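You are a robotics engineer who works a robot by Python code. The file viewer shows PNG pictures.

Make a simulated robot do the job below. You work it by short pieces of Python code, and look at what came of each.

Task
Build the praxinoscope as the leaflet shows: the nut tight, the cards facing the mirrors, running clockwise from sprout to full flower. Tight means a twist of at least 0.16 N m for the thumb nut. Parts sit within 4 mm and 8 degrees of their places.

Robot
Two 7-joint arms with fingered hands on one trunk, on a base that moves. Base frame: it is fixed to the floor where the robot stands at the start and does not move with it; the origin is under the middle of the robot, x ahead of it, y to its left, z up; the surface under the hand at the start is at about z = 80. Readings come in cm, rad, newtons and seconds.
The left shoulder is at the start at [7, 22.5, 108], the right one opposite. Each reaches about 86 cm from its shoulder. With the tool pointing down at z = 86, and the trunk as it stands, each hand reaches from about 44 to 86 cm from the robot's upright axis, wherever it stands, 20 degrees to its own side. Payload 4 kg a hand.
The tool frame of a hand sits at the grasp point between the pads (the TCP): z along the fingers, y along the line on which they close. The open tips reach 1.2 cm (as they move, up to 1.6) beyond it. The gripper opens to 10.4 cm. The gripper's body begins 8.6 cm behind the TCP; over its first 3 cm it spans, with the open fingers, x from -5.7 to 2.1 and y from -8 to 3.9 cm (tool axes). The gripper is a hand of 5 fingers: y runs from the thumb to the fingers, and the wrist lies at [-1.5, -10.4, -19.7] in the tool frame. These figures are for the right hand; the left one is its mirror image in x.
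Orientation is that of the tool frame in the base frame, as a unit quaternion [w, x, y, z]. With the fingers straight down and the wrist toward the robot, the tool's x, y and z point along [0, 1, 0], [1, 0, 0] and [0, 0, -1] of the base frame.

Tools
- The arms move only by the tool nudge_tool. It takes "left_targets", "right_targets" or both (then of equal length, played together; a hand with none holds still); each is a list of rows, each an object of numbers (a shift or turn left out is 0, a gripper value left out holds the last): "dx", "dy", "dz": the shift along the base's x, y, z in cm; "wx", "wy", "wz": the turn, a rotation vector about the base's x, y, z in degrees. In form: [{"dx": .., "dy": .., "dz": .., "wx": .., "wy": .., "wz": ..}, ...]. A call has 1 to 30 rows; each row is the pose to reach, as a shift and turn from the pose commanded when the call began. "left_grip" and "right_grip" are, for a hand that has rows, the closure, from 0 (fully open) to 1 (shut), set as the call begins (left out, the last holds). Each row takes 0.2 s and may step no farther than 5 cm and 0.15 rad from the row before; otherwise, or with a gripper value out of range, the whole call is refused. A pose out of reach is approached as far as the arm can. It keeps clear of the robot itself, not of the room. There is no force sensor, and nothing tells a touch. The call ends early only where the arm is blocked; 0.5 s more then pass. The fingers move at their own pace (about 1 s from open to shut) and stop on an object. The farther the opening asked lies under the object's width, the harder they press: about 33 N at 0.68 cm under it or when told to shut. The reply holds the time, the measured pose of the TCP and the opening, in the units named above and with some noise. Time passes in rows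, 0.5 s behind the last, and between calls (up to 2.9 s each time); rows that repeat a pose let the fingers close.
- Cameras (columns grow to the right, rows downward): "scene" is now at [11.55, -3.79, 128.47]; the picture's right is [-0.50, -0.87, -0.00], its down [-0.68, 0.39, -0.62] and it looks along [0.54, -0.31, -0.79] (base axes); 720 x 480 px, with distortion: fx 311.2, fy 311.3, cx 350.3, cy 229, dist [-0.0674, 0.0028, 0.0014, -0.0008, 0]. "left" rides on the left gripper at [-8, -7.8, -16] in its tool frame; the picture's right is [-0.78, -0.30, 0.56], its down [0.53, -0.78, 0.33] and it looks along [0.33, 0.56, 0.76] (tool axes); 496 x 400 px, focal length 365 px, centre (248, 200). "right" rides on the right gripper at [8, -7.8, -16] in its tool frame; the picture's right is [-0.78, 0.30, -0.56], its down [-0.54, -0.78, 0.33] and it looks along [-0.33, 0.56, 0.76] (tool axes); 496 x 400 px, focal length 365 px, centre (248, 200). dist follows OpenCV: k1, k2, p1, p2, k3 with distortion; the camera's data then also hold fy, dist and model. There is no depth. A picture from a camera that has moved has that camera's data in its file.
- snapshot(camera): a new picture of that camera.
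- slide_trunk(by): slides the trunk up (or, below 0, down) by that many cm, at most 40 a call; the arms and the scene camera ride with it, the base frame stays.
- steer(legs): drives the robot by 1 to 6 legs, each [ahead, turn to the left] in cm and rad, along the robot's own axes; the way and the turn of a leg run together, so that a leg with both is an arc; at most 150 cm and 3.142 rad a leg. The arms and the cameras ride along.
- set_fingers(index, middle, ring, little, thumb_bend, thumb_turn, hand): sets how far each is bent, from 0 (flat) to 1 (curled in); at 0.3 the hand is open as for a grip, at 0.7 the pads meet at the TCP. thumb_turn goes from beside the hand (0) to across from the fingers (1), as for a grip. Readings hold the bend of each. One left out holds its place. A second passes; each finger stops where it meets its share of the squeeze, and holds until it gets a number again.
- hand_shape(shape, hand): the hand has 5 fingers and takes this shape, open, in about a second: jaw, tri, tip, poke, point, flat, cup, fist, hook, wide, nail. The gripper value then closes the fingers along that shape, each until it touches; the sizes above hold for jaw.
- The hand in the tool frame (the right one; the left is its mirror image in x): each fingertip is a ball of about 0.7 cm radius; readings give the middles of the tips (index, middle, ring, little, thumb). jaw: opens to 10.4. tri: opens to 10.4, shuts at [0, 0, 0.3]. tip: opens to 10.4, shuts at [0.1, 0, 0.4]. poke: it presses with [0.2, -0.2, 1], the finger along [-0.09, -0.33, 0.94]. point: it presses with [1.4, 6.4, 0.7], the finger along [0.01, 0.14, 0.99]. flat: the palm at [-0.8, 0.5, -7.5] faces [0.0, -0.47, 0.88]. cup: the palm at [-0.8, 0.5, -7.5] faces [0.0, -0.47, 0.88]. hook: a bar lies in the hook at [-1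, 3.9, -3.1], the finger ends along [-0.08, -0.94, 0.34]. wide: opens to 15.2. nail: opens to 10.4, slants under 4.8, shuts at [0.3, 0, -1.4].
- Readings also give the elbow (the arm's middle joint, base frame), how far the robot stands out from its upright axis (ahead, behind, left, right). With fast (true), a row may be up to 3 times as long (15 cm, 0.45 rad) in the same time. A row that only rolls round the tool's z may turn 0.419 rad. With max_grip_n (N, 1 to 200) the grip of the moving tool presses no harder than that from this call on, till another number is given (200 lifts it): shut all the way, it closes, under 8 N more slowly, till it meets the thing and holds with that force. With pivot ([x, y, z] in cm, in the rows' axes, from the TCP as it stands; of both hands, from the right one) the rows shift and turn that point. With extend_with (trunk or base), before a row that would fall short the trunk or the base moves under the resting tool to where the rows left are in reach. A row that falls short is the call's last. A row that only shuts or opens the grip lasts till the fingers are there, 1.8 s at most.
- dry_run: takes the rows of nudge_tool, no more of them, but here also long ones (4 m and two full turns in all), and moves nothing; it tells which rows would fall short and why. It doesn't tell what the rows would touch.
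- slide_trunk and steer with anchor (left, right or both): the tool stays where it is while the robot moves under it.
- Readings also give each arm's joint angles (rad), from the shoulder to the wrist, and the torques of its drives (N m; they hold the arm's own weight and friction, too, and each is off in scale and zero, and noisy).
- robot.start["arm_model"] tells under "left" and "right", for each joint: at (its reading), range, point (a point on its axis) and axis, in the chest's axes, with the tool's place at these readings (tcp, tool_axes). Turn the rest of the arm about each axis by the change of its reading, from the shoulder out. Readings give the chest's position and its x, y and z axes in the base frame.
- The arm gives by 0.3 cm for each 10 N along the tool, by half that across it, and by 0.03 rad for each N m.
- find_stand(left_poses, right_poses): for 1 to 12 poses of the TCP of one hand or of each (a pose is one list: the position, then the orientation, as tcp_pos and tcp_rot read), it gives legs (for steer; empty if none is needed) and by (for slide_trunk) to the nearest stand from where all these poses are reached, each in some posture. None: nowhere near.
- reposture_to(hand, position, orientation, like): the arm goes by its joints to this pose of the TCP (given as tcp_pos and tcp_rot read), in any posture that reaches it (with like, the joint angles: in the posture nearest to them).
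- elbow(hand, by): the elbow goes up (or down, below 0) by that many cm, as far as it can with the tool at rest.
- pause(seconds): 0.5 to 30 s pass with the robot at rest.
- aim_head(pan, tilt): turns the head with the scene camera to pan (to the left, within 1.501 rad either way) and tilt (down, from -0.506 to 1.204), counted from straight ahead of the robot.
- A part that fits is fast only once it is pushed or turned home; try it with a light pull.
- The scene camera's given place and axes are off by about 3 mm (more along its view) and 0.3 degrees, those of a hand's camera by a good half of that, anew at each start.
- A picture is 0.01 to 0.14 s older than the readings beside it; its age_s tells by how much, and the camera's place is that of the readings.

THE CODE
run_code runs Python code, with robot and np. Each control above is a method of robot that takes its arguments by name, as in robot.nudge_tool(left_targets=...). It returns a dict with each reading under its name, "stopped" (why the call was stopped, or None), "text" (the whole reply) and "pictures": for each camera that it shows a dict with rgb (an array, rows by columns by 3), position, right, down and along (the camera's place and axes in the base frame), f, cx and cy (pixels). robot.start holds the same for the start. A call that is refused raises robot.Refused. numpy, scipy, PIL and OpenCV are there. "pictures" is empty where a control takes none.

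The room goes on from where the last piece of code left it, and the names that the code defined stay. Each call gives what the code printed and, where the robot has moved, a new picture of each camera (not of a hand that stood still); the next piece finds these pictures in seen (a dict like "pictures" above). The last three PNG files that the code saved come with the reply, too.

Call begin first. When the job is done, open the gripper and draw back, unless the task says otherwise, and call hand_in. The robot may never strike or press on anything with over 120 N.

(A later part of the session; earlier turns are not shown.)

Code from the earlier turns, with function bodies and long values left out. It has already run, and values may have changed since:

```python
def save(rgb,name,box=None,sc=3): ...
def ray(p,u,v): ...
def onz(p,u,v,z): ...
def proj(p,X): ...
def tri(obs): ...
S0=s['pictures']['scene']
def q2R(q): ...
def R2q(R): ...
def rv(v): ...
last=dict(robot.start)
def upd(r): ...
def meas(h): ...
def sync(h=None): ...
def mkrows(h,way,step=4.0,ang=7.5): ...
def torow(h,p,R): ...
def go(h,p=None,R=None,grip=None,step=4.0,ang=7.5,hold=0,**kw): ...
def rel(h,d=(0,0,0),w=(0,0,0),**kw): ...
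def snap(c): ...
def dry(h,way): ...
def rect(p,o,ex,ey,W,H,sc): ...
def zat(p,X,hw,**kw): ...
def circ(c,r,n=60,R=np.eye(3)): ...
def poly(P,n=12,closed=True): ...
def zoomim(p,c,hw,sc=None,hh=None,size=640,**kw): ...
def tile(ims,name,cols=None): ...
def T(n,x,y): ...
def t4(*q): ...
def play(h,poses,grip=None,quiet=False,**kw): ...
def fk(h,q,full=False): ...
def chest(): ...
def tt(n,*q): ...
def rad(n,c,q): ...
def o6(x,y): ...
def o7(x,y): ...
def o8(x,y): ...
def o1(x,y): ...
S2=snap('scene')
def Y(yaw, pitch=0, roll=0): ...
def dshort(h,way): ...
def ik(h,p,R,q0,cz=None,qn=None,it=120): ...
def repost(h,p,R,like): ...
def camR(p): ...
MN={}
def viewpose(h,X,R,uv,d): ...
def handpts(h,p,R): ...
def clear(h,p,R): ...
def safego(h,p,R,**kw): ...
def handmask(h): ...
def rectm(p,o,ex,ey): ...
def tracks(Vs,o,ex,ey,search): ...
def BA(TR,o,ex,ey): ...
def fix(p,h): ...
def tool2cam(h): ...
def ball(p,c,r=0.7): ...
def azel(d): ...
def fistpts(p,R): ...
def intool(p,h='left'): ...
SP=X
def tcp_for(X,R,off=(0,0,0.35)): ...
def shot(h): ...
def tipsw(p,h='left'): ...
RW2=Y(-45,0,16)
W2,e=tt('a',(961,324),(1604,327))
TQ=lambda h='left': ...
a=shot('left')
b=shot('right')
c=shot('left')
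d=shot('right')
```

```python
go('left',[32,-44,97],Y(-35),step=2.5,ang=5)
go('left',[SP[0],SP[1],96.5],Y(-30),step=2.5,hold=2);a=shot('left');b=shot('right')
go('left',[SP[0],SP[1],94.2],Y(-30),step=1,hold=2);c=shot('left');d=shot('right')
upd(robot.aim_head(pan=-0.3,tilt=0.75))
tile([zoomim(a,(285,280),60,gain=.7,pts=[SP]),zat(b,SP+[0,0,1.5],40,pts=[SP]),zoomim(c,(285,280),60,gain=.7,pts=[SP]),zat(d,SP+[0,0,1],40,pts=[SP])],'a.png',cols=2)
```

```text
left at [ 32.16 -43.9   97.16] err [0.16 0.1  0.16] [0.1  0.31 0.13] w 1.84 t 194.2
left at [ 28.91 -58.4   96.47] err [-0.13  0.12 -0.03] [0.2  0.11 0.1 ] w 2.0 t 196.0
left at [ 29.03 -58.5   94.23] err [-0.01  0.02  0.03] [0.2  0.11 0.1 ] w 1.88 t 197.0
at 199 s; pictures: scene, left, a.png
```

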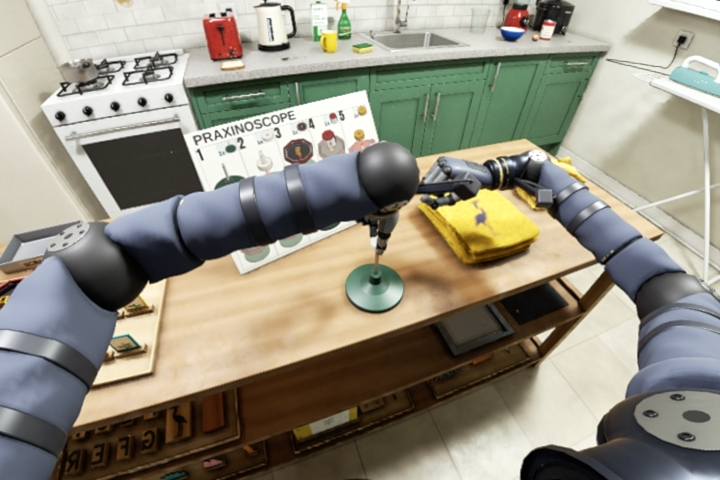

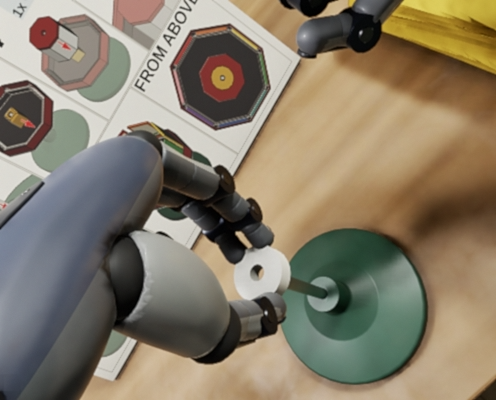

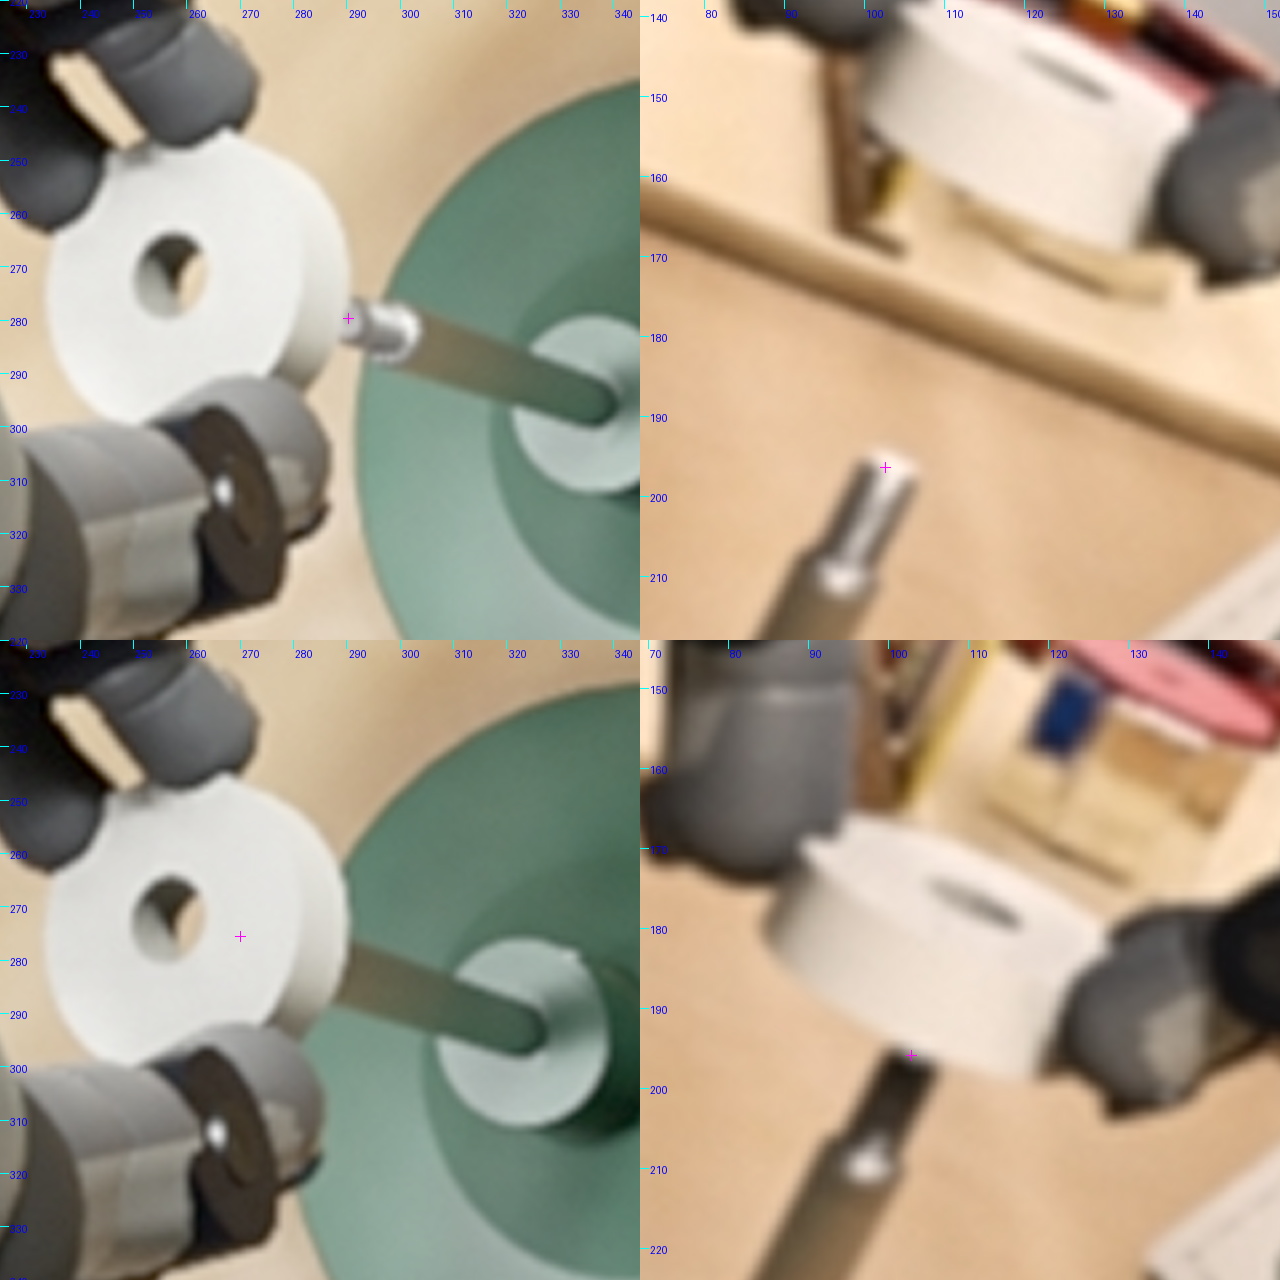

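```python
print('hole hi',*tt('a',(171,276),(1066,77)));print('tip',*tt('a',(346,319),(890,464)))
print('hole lo',*tt('a',(169,919),(974,903)))
print('collar by left',onz(*T('a',523,1032),85.05),onz(*T('a',598,404),85.05))
tile([zat(b,[29.04,-58.52,85.05],25,size=400,pts=[[29.04,-58.52,85.05]]),zat(d,[29.04,-58.52,85.05],25,size=400,pts=[[29.04,-58.52,85.05]])],'b.png')
print(a['tcp']['left'][0],c['tcp']['left'][0])
```

```text
hole hi [ 28.9  -58.4   96.29] [0.04, 0.04]
tip [ 29.06 -58.5   92.49] [0.01, 0.01]
hole lo [ 28.92 -58.5   93.97] [0.01, 0.01]
collar by left [ 29.07 -58.48  85.05] [ 28.98 -58.54  85.05]
[ 28.93 -58.43  96.56] [ 28.99 -58.56  94.23]
at 199 s; pictures: b.png
```

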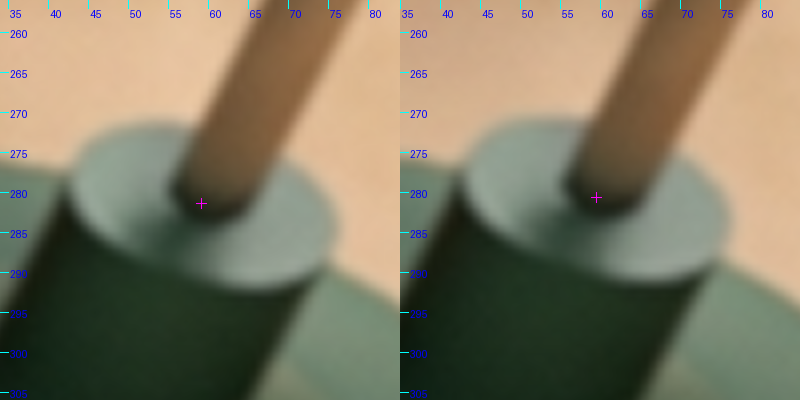

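```python
rel('left',(0.12,0,-0.3),hold=1);print(TQ())
rel('left',(0,0,-1.0),step=0.3,hold=1);print(TQ(),last['left_fingertips']);c=shot('left');d=shot('right')
tile([zoomim(c,(265,275),40,gain=1.3,pts=[SP]),zat(d,SP,40,pts=[SP])],'a.png',cols=2)
```

```text
left at [ 29.12 -58.52  93.85] err [-0.04 -0.   -0.05] [-0.23  0.4   0.1 ] w 1.98 t 199.6
[13.92  0.28  7.2   0.99 -0.81  0.28  0.08]
left at [ 28.97 -58.63  92.92] err [-0.19 -0.11  0.02] [-0.23  0.4   0.1 ] w 1.98 t 200.8
[13.82  0.79  6.94  1.96 -0.87  0.32  0.14] [[-0.94, 1.56, 0.47], [0.89, 1.53, 0.35], [2.47, -0.37, -6.54], [3.63, -0.61, -7.14], [0.01, -2.04, 0.29]]
at 201 s; pictures: scene, left, a.png
```

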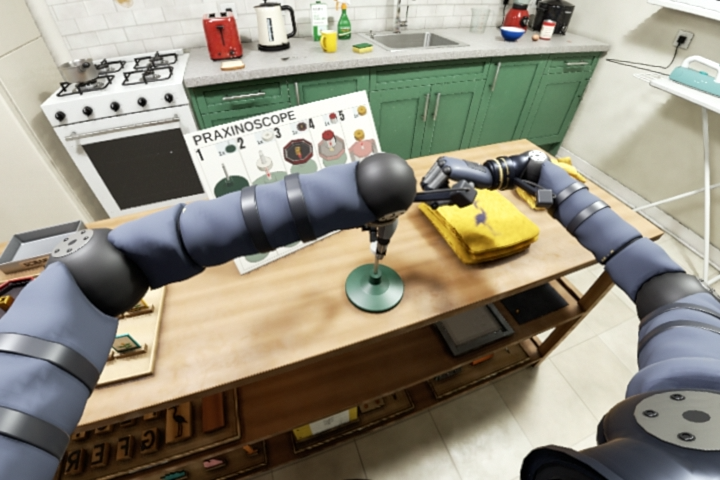

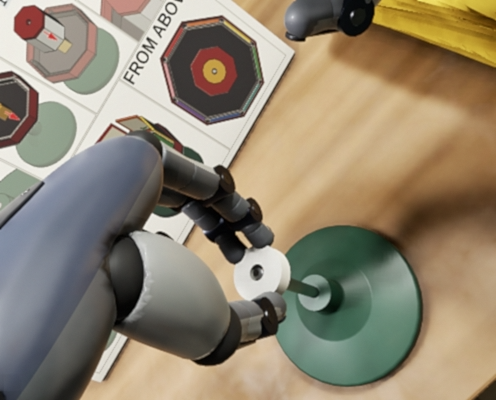

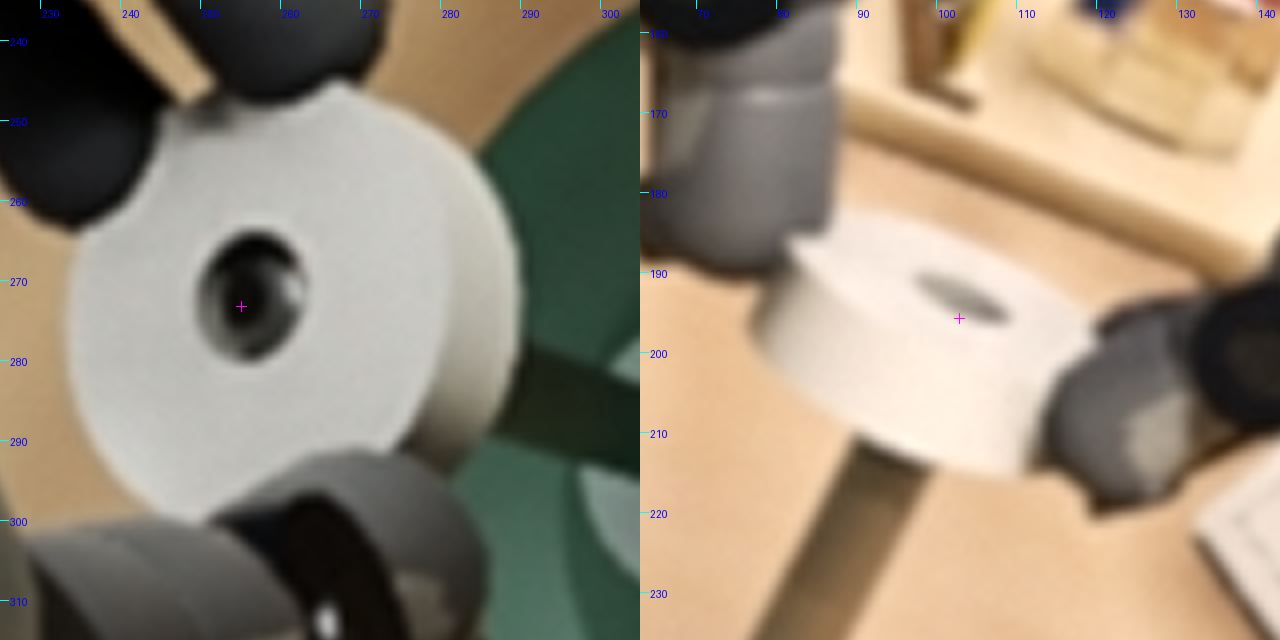

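```python
rel('left',(0.07,0.02,0),hold=1,quiet=True)
rel('left',(0,0,-1.8),step=0.3,hold=1);print(TQ(),last['left_fingertips']);c=shot('left');d=shot('right')
tile([zoomim(c,(255,275),50,gain=1.0,pts=[SP]),zat(d,SP-[0,0,1],40,pts=[SP])],'a.png',cols=2)
```

```text
left at [ 29.2  -58.55  91.11] err [-0.03 -0.05  0.01] [-0.23  0.4   0.1 ] w 1.99 t 202.9
[13.68 -0.09  7.27  1.42 -0.96  0.27  0.12] [[-0.94, 1.56, 0.47], [0.89, 1.53, 0.35], [2.47, -0.37, -6.54], [3.63, -0.61, -7.14], [0.01, -2.04, 0.29]]
at 203 s; pictures: scene, left, a.png
```

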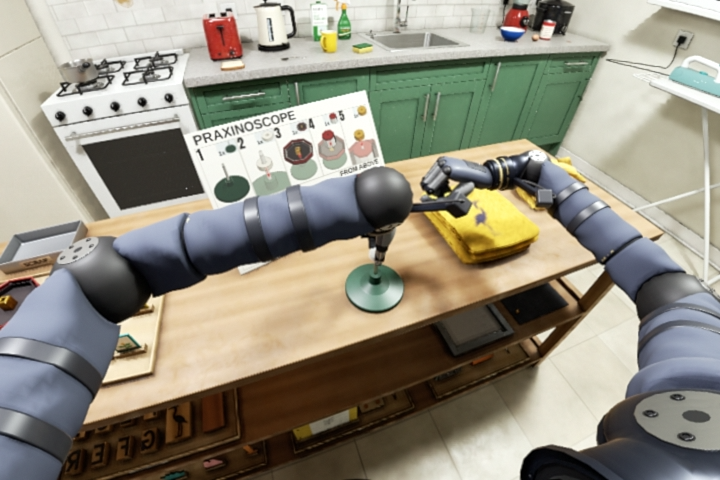

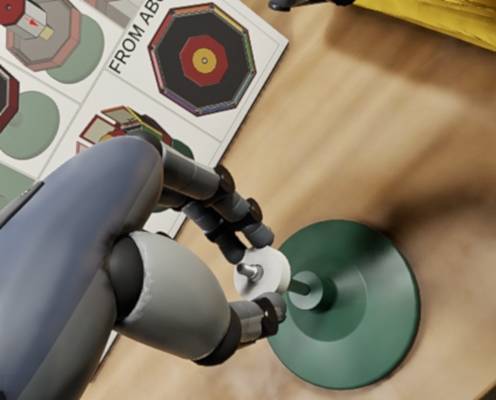

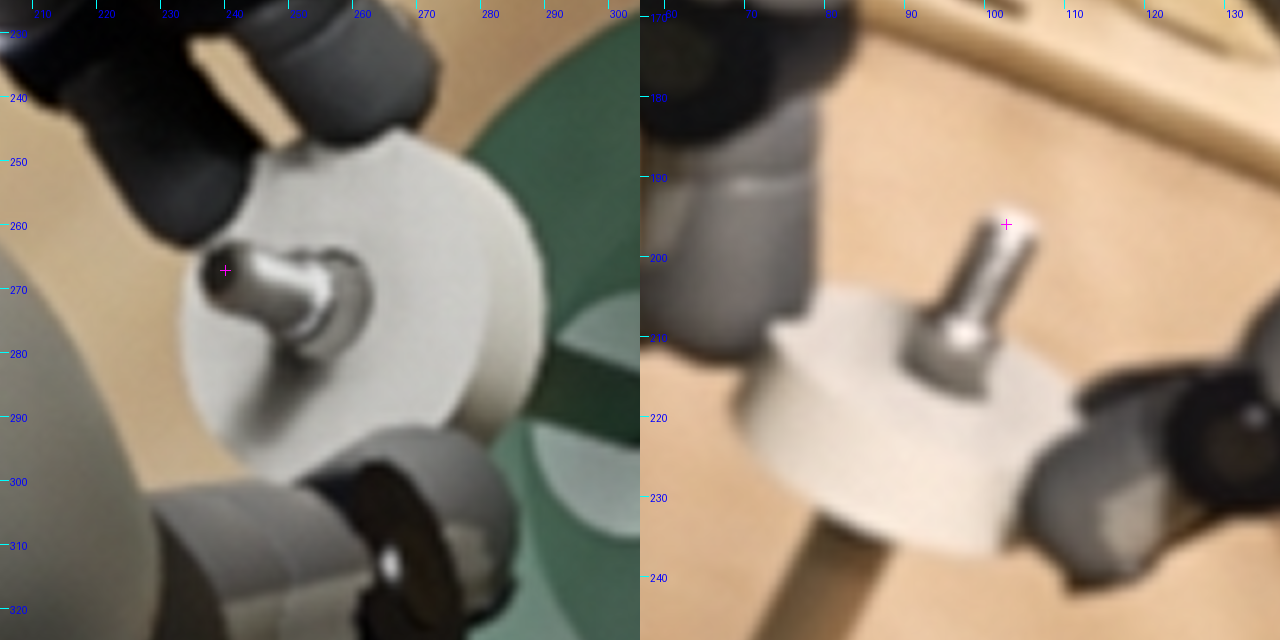

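```python
rel('left',(0,0,-2.7),step=0.5,hold=1);print(TQ());c=shot('left');d=shot('right')
rel('left',(0,0,-2.0),step=0.4,hold=1);print(TQ());e_=shot('left');f_=shot('right')
tile([zoomim(c,(245,275),60,pts=[SP]),zat(d,SP-[0,0,3],70,pts=[SP]),zoomim(e_,(245,275),60,pts=[SP]),zat(f_,SP-[0,0,4],70,pts=[SP])],'a.png',cols=2)
```

```text
left at [ 29.19 -58.71  88.45] err [-0.04 -0.21  0.05] [-0.23  0.4   0.1 ] w 1.98 t 204.5
[13.73  0.57  7.73  1.42 -0.85  0.28  0.15]
left at [ 29.22 -58.6   86.42] err [-0.01 -0.1   0.02] [-0.23  0.4   0.1 ] w 1.98 t 205.8
[14.14 -0.01  7.45  1.54 -0.92  0.21  0.11]
at 206 s; pictures: scene, left, a.png
```

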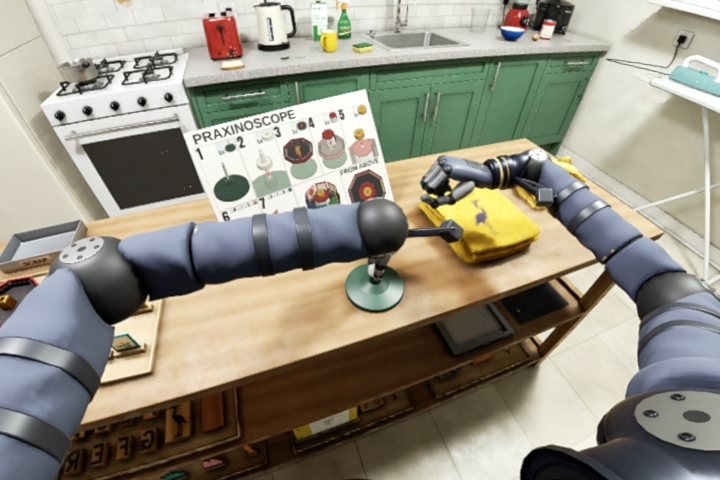

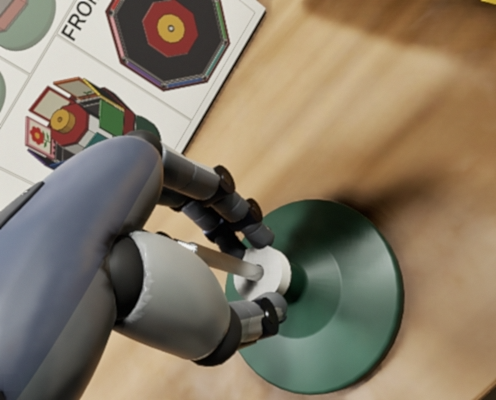

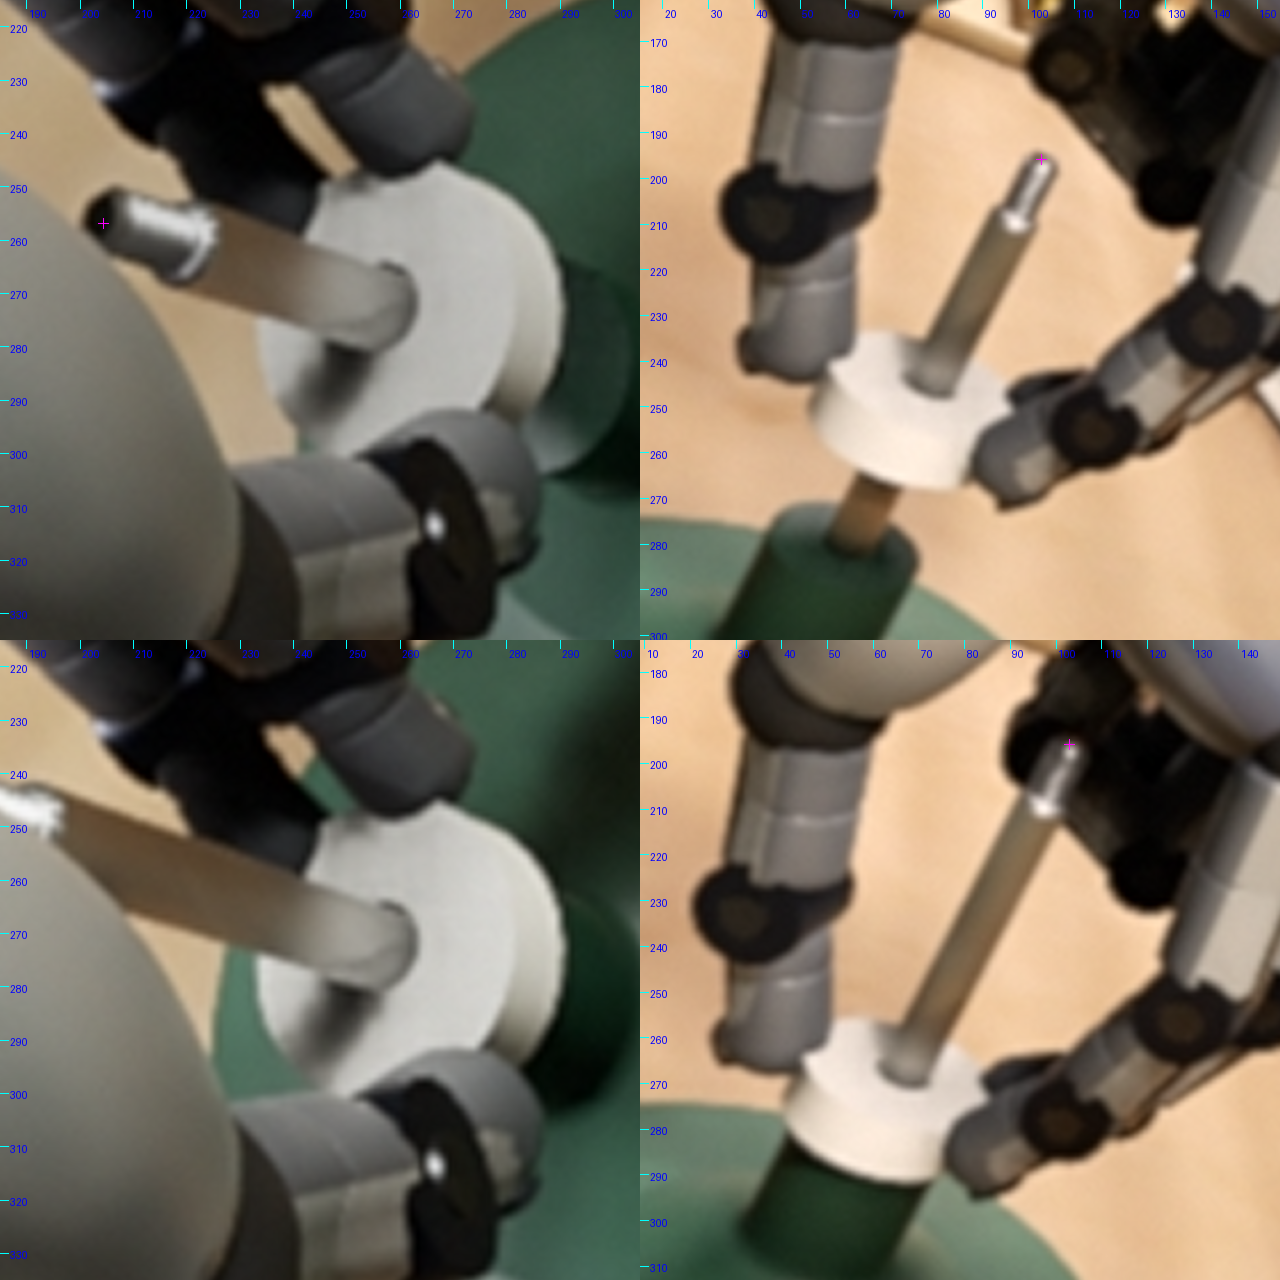

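```python
rel('left',(0,0,-0.25),hold=1);print(TQ())
rel('left',grip=0.57,hold=2)
rel('left',(0,0,11),step=2,hold=1);a=shot('left');b=shot('right')
Wt=np.r_[SP[:2],85.9]
tile([zat(a,Wt,40,lines=[circ(Wt,1.5)]),zat(b,Wt,40,lines=[circ(Wt,1.5),circ(Wt-[0,0,.9],1.5)])],'b.png')
go('left',[32,-40,102],Y(-25));go('left',[52,4,98],Y(-17))
DV=[]
for p,R in [([57,12,93],Y(-17)),([62,12,91],Y(25)),([60,9,90],Y(-17,10))]:
    if safego('left',np.array(p,float),R,hold=1): DV.append(shot('left'))
HB=np.array([62.45,9.42,83.8])
tile([zat(p,HB,110,size=640,pts=[HB]) for p in DV],'a.png',cols=3)
```

```text
left at [ 29.23 -58.64  86.32] err [-0.   -0.14  0.17] [-0.23  0.4   0.1 ] w 1.93 t 206.3
[13.81 -0.04  7.2   1.25 -0.91  0.2   0.15]
left at [ 29.22 -58.64  86.32] err [-0.01 -0.14  0.17] [-0.23  0.4   0.1 ] w 4.32 t 208.1
left at [ 29.29 -58.58  97.29] err [ 0.06 -0.08  0.14] [-0.23  0.4   0.1 ] w 4.32 t 210.1
left at [ 31.97 -40.05 102.3 ] err [-0.03 -0.05  0.3 ] [-0.03  0.25 -0.07] w 4.32 t 212.1
left at [51.95  3.99 97.96] err [-0.05 -0.01 -0.04] [0.18 0.14 0.17] w 4.32 t 215.6
left at [57.04 11.89 93.14] err [ 0.04 -0.11  0.14] [0.28 0.2  0.17] w 4.32 t 216.9
left at [61.97 12.04 91.15] err [-0.03  0.04  0.15] [-0.06 -0.1   0.16] w 4.32 t 218.7
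left at [59.84  9.15 89.92] err [-0.16  0.15 -0.08] [-0.02  0.41  0.18] w 4.32 t 220.2
at 220 s; pictures: scene, left, b.png, a.png
```

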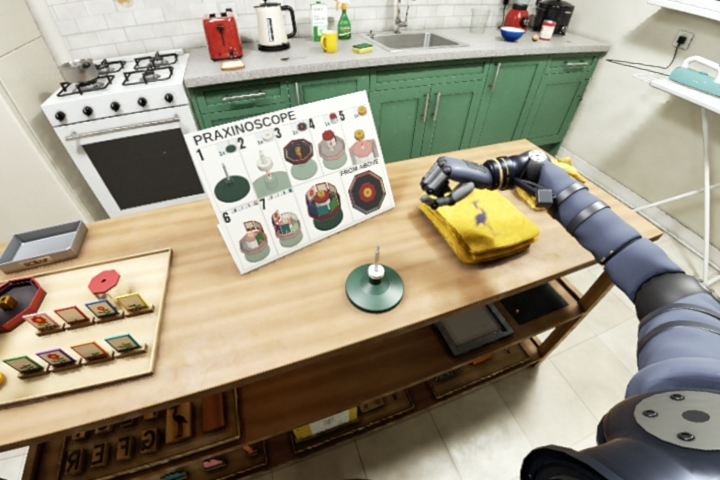

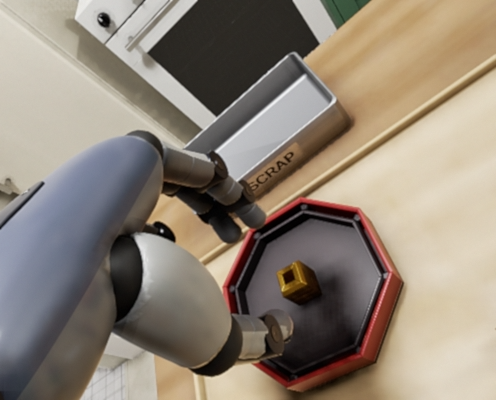

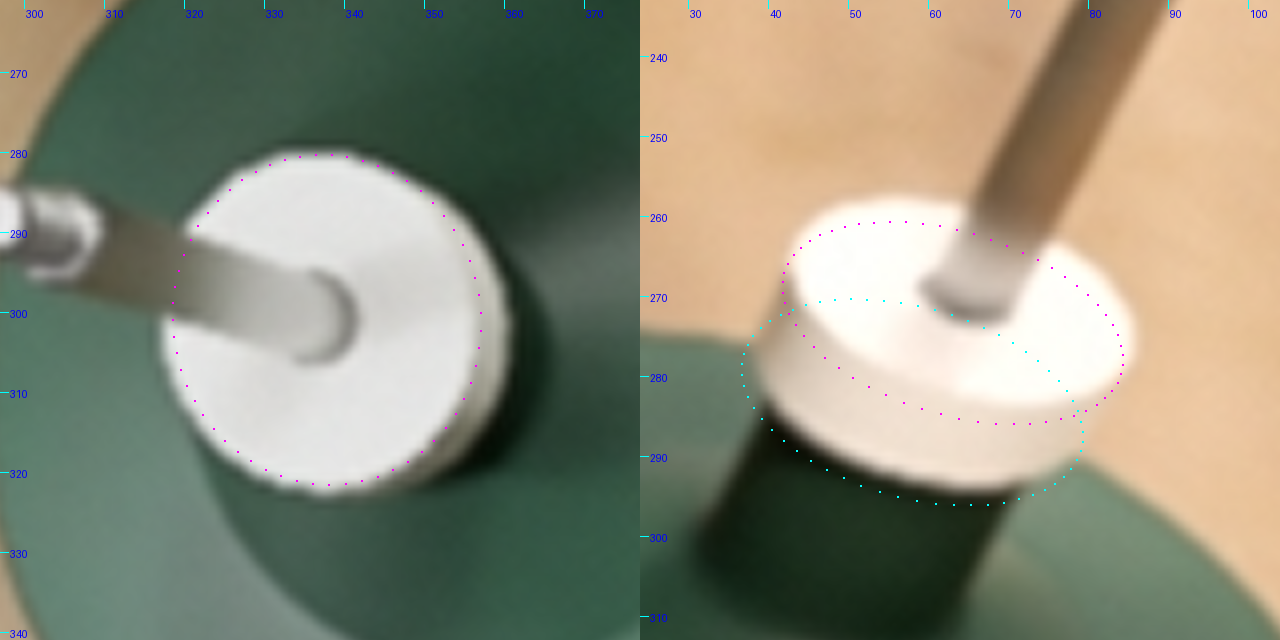

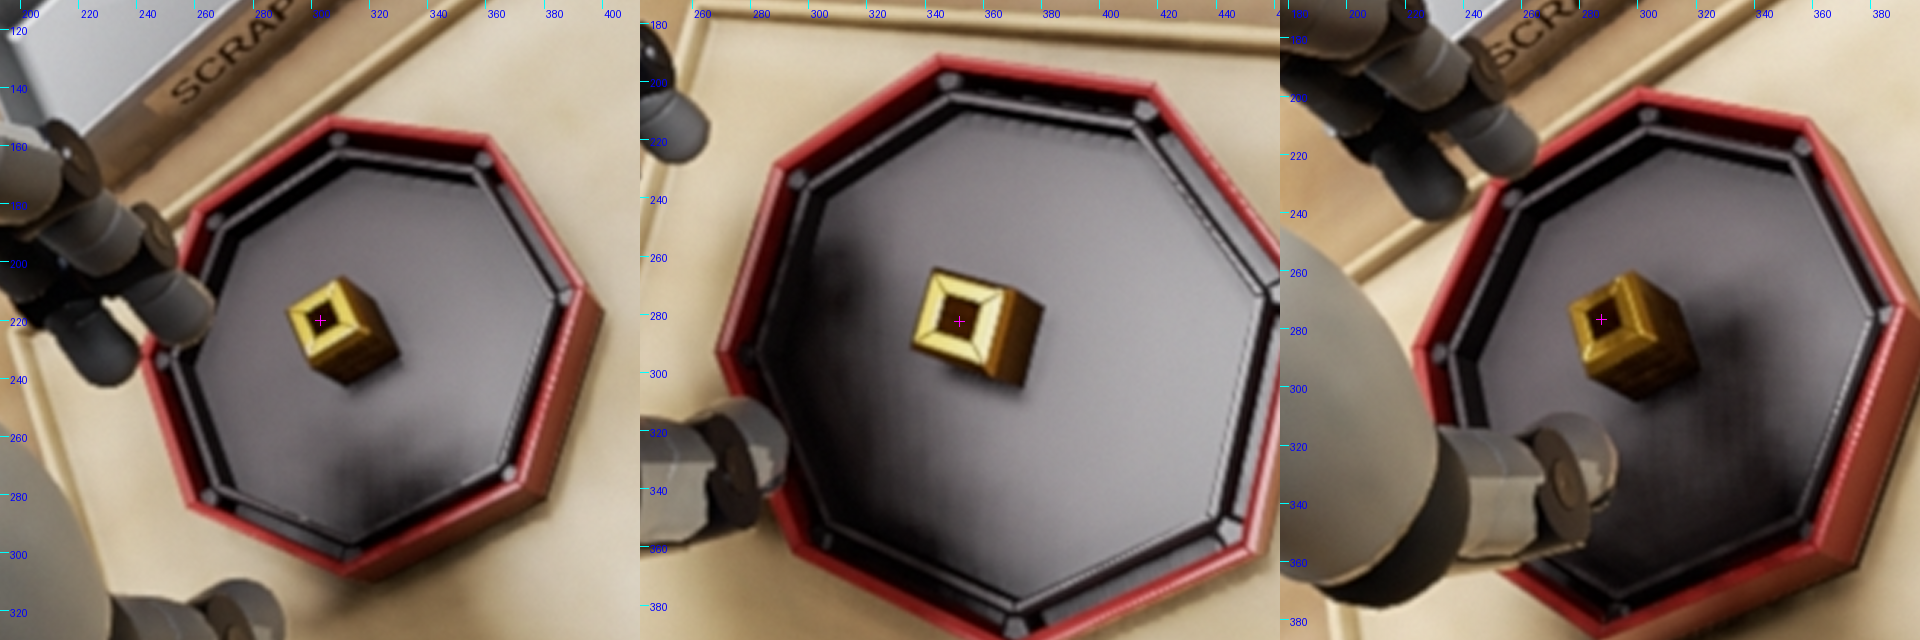

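```python
HB,e=tt('a',(320,319),(958,319),(1602,322));print(HB,e)
cs=[tt('a',*q) for q in ([(332,115),(939,53),(1638,87)],[(489,136),(1155,83),(1809,119)],[(524,487),(1252,555),(1823,545)],[(187,505),(794,552)],[(196,211),(777,163),(1493,181)])]
for X,e in cs: d=X-HB;print(X,e,np.hypot(*d[:2]),np.degrees(np.arctan2(d[1],d[0])))
RH=Y(-17.5)
go('left',[HB[0],HB[1],88],RH,grip=0.62,step=2,hold=1)
go('left',[HB[0],HB[1],83.2],RH,step=1,hold=1);a=shot('left');print(tipsw(a),TQ(),last['left_joint angles'])
tile([zat(a,HB,60,size=800,pts=[HB],gain=.7)],'a.png')
```

```text
[62.5   9.45 83.72] [0.06, 0.04, 0.05]
[64.92  5.97 87.7 ] [1.16, 2.81, 1.66] 4.239824699764618 -55.22370869377169
[66.37  3.35 79.93] [1.74, 3.08, 1.35] 7.224112492629471 -57.59835278442967
[57.76  8.03 77.5 ] [1.29, 2.99, 1.73] 4.954571290887457 -163.29748954790546
[57.98 12.26 89.  ] [1.41, 1.41] 5.320932609298512 148.15548376918446
[63.72  9.29 89.54] [0.27, 1.58, 1.31] 1.2241615142475446 -7.742108764627125
left at [62.38  9.54 88.05] err [-0.12  0.09  0.05] [-0.27  0.37  0.19] w 3.9 t 221.3
left at [62.49  9.63 83.2 ] err [-0.01  0.18  0.  ] [-0.14  0.18  0.19] w 3.9 t 222.8
[[64.65  7.97 82.8 ]
 [65.26  9.59 82.77]
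 [62.47 12.18 88.66]
 [62.68 13.34 89.44]
 [59.65 10.4  82.91]] [12.95  6.05  6.34  2.35 -0.01  0.78  0.11] [1.241, 1.052, -1.251, 0.901, 1.613, -0.876, -0.307]
at 223 s; pictures: scene, left, a.png
```

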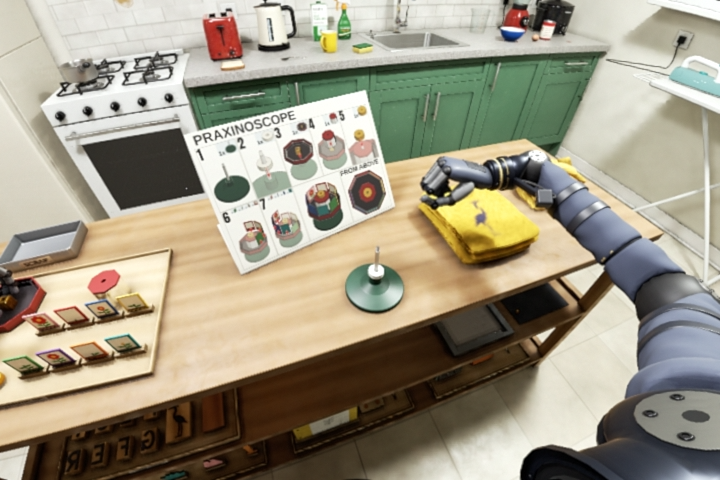

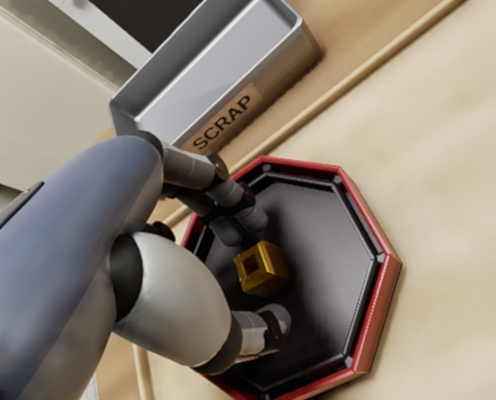

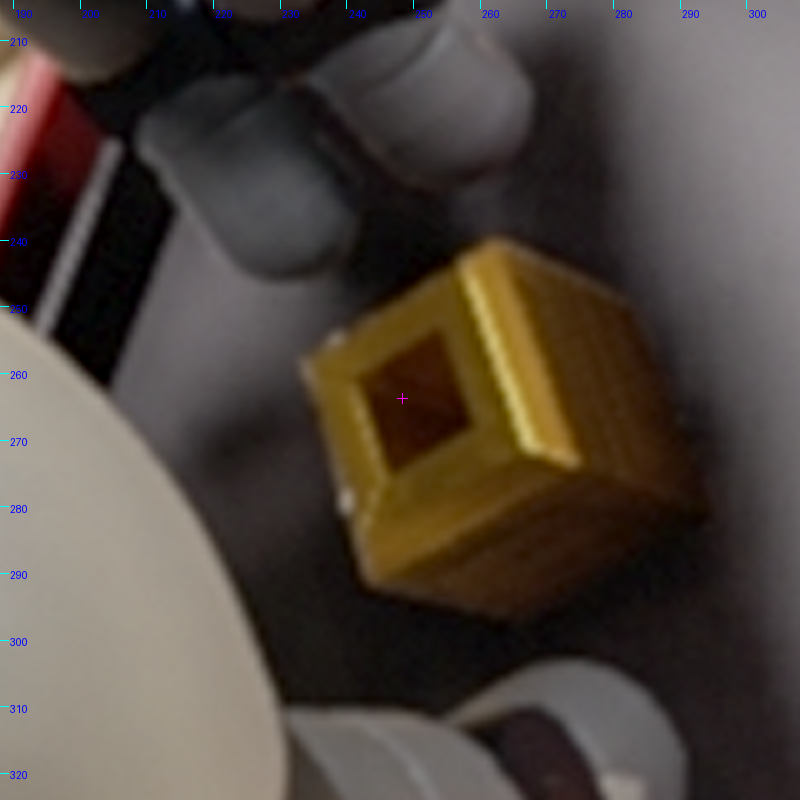

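```python
X=onz(*T('a',413,401),83.72);t,R=a['tcp']['left'];print(X,t,R.T@(X-t))
c1=onz(*T('a',361,378),83.72);c2=onz(*T('a',441,329),83.72);c3=onz(*T('a',472,426),83.72);c4=onz(*T('a',392,473),83.72)
print([R.T@(c-t) for c in(c1,c2,c3,c4)])
d=X-t;d[2]=0
rel('left',d,hold=1)
rel('left',grip=1.0,max_grip_n=12,hold=4);print(TQ(),last['left_fingertips']);a=shot('left')
rel('left',(0,0,2),step=0.5,hold=2);print(TQ(),last['left_fingertips']);b=shot('left');c=shot('right')
tile([zoomim(a,(255,265),120,gain=.7),zoomim(b,(255,265),120,gain=.7)],'a.png')
```

```text
[62.42  9.4  83.72] [62.38  9.59 83.18] [-0.18  0.1  -0.54]
[array([ 0.18,  0.5 , -0.54]), array([-0.6 ,  0.49, -0.54]), array([-0.58, -0.33, -0.54]), array([ 0.19, -0.32, -0.54])]
left at [62.38  9.3  83.25] err [-0.17  0.05  0.05] [-0.14  0.18  0.19] w 3.9 t 223.5
left at [62.42  9.25 83.26] err [-0.13 -0.    0.06] [-0.2   0.28  0.19] w 1.27 t 225.8
[13.48  5.72  6.84  1.53  0.    0.77  0.07] [[-0.92, 1.28, 0.46], [0.86, 1.41, 0.42], [2.48, -0.68, -6.29], [3.63, -0.69, -6.81], [0.04, -1.63, 0.29]]
left at [62.47  9.22 85.22] err [-0.08 -0.03  0.02] [-0.11  0.34  0.19] w 1.28 t 227.1
[13.85  5.42  7.22  1.51  0.14  0.82  0.09] [[-1.02, 1.28, 0.38], [0.86, 1.41, 0.42], [2.52, -0.36, -6.62], [3.75, -0.44, -6.98], [0.04, -1.63, 0.29]]
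at 227 s; pictures: scene, left, a.png
```

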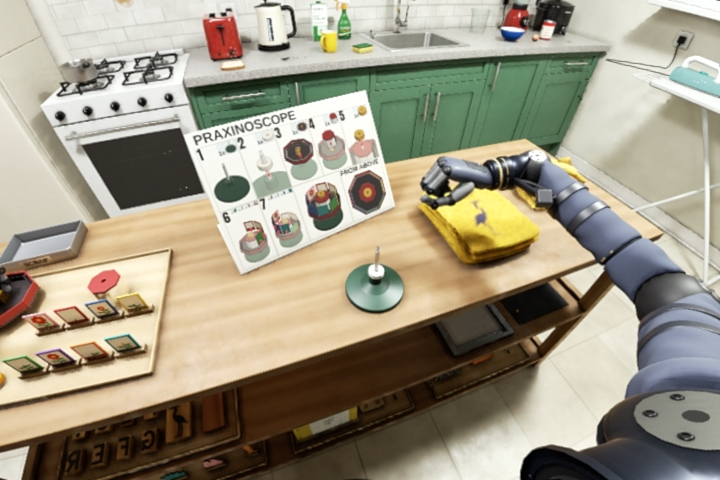

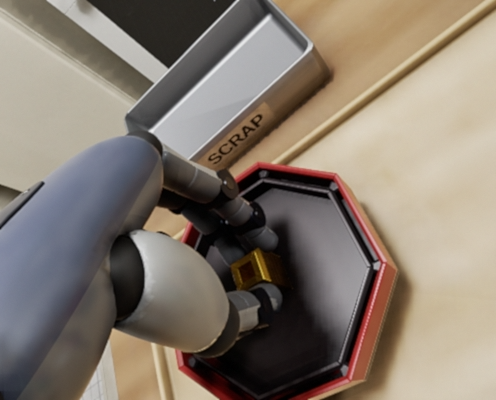

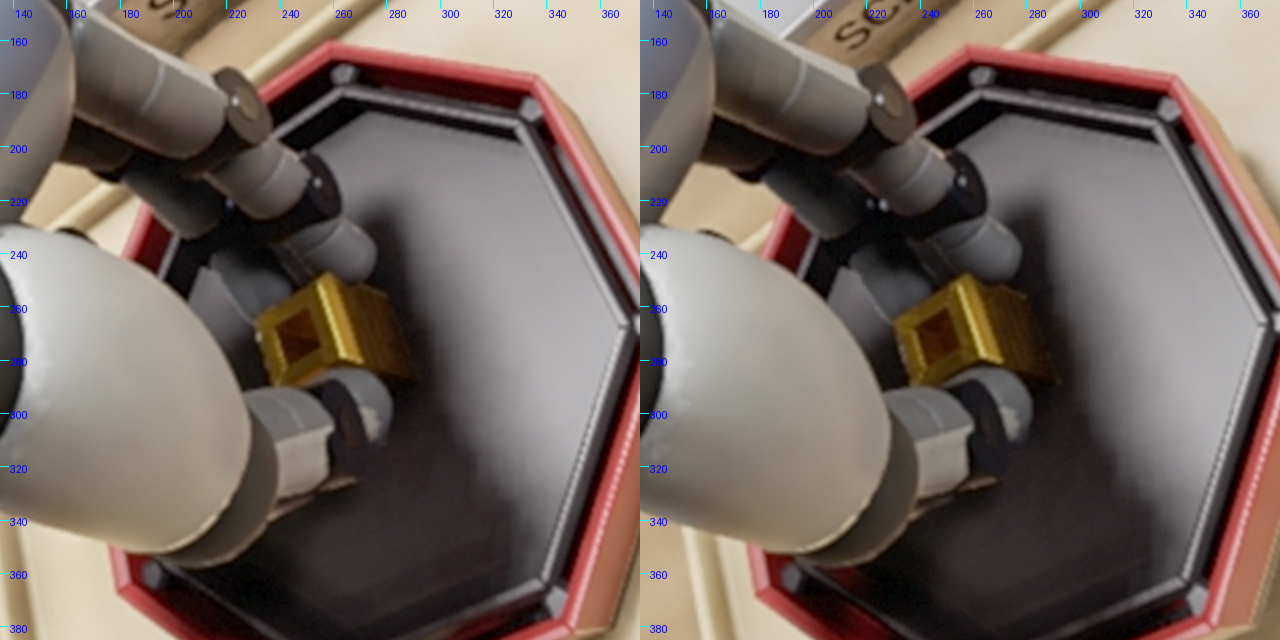

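```python
ROBS=Y(55,52,10);POBS=viewpose('right',SP-[0,0,2],ROBS,(112,215),30.5);print(POBS,POBS+ROBS@MN['right'][0],np.linalg.norm(fistpts(POBS,ROBS)[:,:2]-SP[:2],axis=1).min(),clear('right',POBS,ROBS))
B=handpts('right',POBS,ROBS);print(B[np.argsort(B[:,2])[:6]])
Sx=snap('scene');print(tri([(S0,610,183),(S2,645,283)]),tri([(S0,556,124),(S2,535,200)]))
```

```text
[ 29.46 -71.99  93.74] [ 14.66 -84.24  98.33] 11.06553021259368 (np.float64(16.8), np.float64(87.1))
[[ 32.53 -77.24  87.09]
 [ 25.27 -73.53  87.97]
 [ 25.33 -93.51  89.82]
 [ 16.47 -88.98  90.89]
 [ 17.29 -84.74  93.64]
 [ 11.98 -82.02  94.28]]
(array([  37.17, -152.55,   37.73]), [1.07, 1.07]) (array([ 43.97, -82.85,  85.33]), [0.34, 0.34])
at 227 s; pictures: none, as the robot has not moved
```

```python
go('right',POBS,ROBS,step=2);print(last['right_joint angles'],last['right_elbow'])
rel('left',(0,0,10),step=2)
go('left',[40,-20,98],Y(-25),step=2.5)
go('left',[31,-45,98],Y(-30),step=2.5)
go('left',[SP[0]+0.1,SP[1],97.5],Y(-30),step=2)
go('left',[SP[0]+0.1,SP[1],96.0],Y(-30),step=1,hold=2);a=shot('left');b=shot('right');print(a['tips']['left'])
tile([zoomim(a,(280,275),125,size=950,gain=.7),zoomim(b,(135,205),125,size=950)],'a.png')
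```

```text
right at [ 29.65 -71.9   93.75] err [0.19 0.09 0.01] [ 0.07 -0.26  0.1 ] w 9.6 t 228.0
[0.517, 0.99, -0.332, 1.279, 2.569, -1.41, -1.381] [-8.01, -81.32, 95.82]
left at [62.37  9.28 95.28] err [-0.18  0.03  0.08] [-0.2   0.28  0.25] w 1.27 t 229.4
left at [ 40.11 -20.08  97.93] err [ 0.11 -0.08 -0.07] [-0.09  0.35  0.25] w 1.22 t 232.9
left at [ 30.96 -44.98  98.07] err [-0.04  0.02  0.07] [0.36 0.07 0.  ] w 1.07 t 235.5
left at [ 28.99 -58.64  97.42] err [-0.15 -0.12 -0.08] [-0.23  0.4   0.1 ] w 0.95 t 237.9
left at [ 29.02 -58.63  95.88] err [-0.12 -0.11 -0.12] [-0.17  0.3   0.  ] w 1.17 t 238.8
[[-0.81  0.68  0.35]
 [ 0.93  1.45  0.35]
 [ 2.52 -0.36 -6.62]
 [ 3.75 -0.44 -6.98]
 [ 0.05 -1.25  0.3 ]]
at 239 s; pictures: scene, right, left, a.png
```

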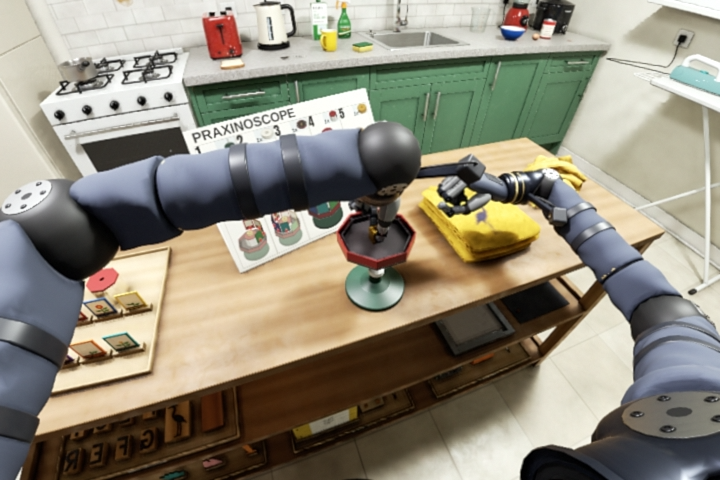

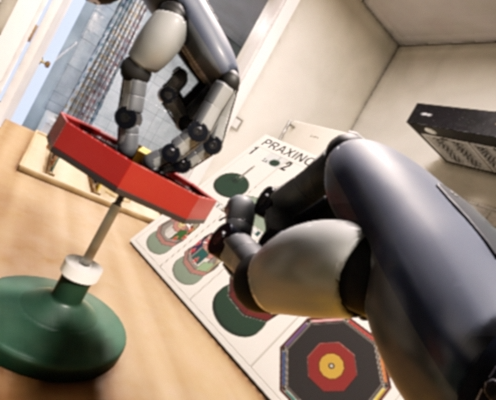

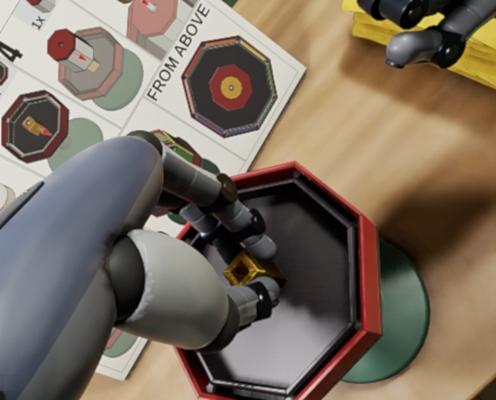

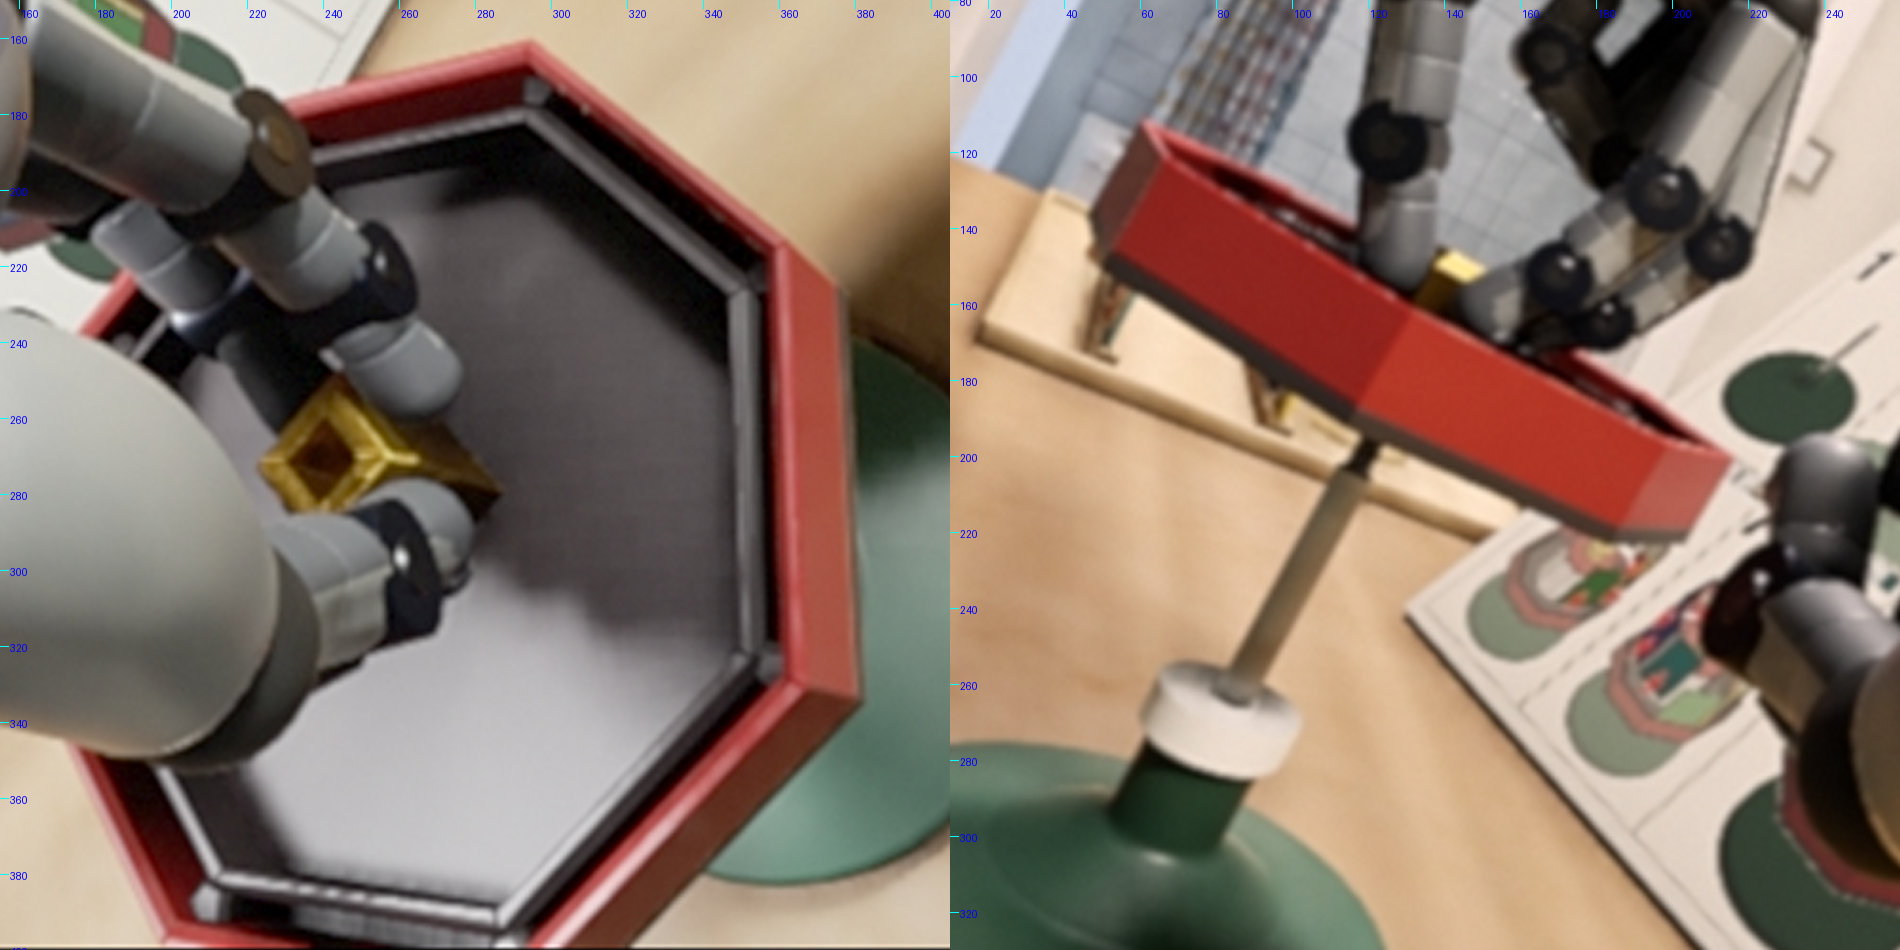

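```python
way=mkrows('left',[([29.3,-57,97.2],Y(-30)),([33,-41,96.5],Y(-30)),([33,-41,84.5],Y(-30))],step=3)
play('left',way)
go('left',[33,-41,82.75],Y(-30),step=0.5,hold=1);a=shot('left');b=shot('right');print(a['tips']['left'],TQ())
tile([zoomim(a,(280,275),125,size=700,gain=.7),zat(b,[33,-41,82],80,size=700)],'a.png')
```

```text
left at [ 33.13 -40.92  84.39] err [ 0.13  0.08 -0.11] [-0.23  0.4   0.16] w 1.03 t 241.6
left at [ 32.97 -41.04  82.71] err [-0.03 -0.04 -0.04] [-0.23  0.4   0.16] w 1.04 t 242.9
[[-0.74  0.83  0.44]
 [ 0.91  1.48  0.35]
 [ 2.52 -0.36 -6.62]
 [ 3.75 -0.44 -6.98]
 [ 0.05 -1.25  0.3 ]] [13.88  1.06  7.82  1.79 -0.87  0.12  0.19]
at 243 s; pictures: scene, left, a.png
```

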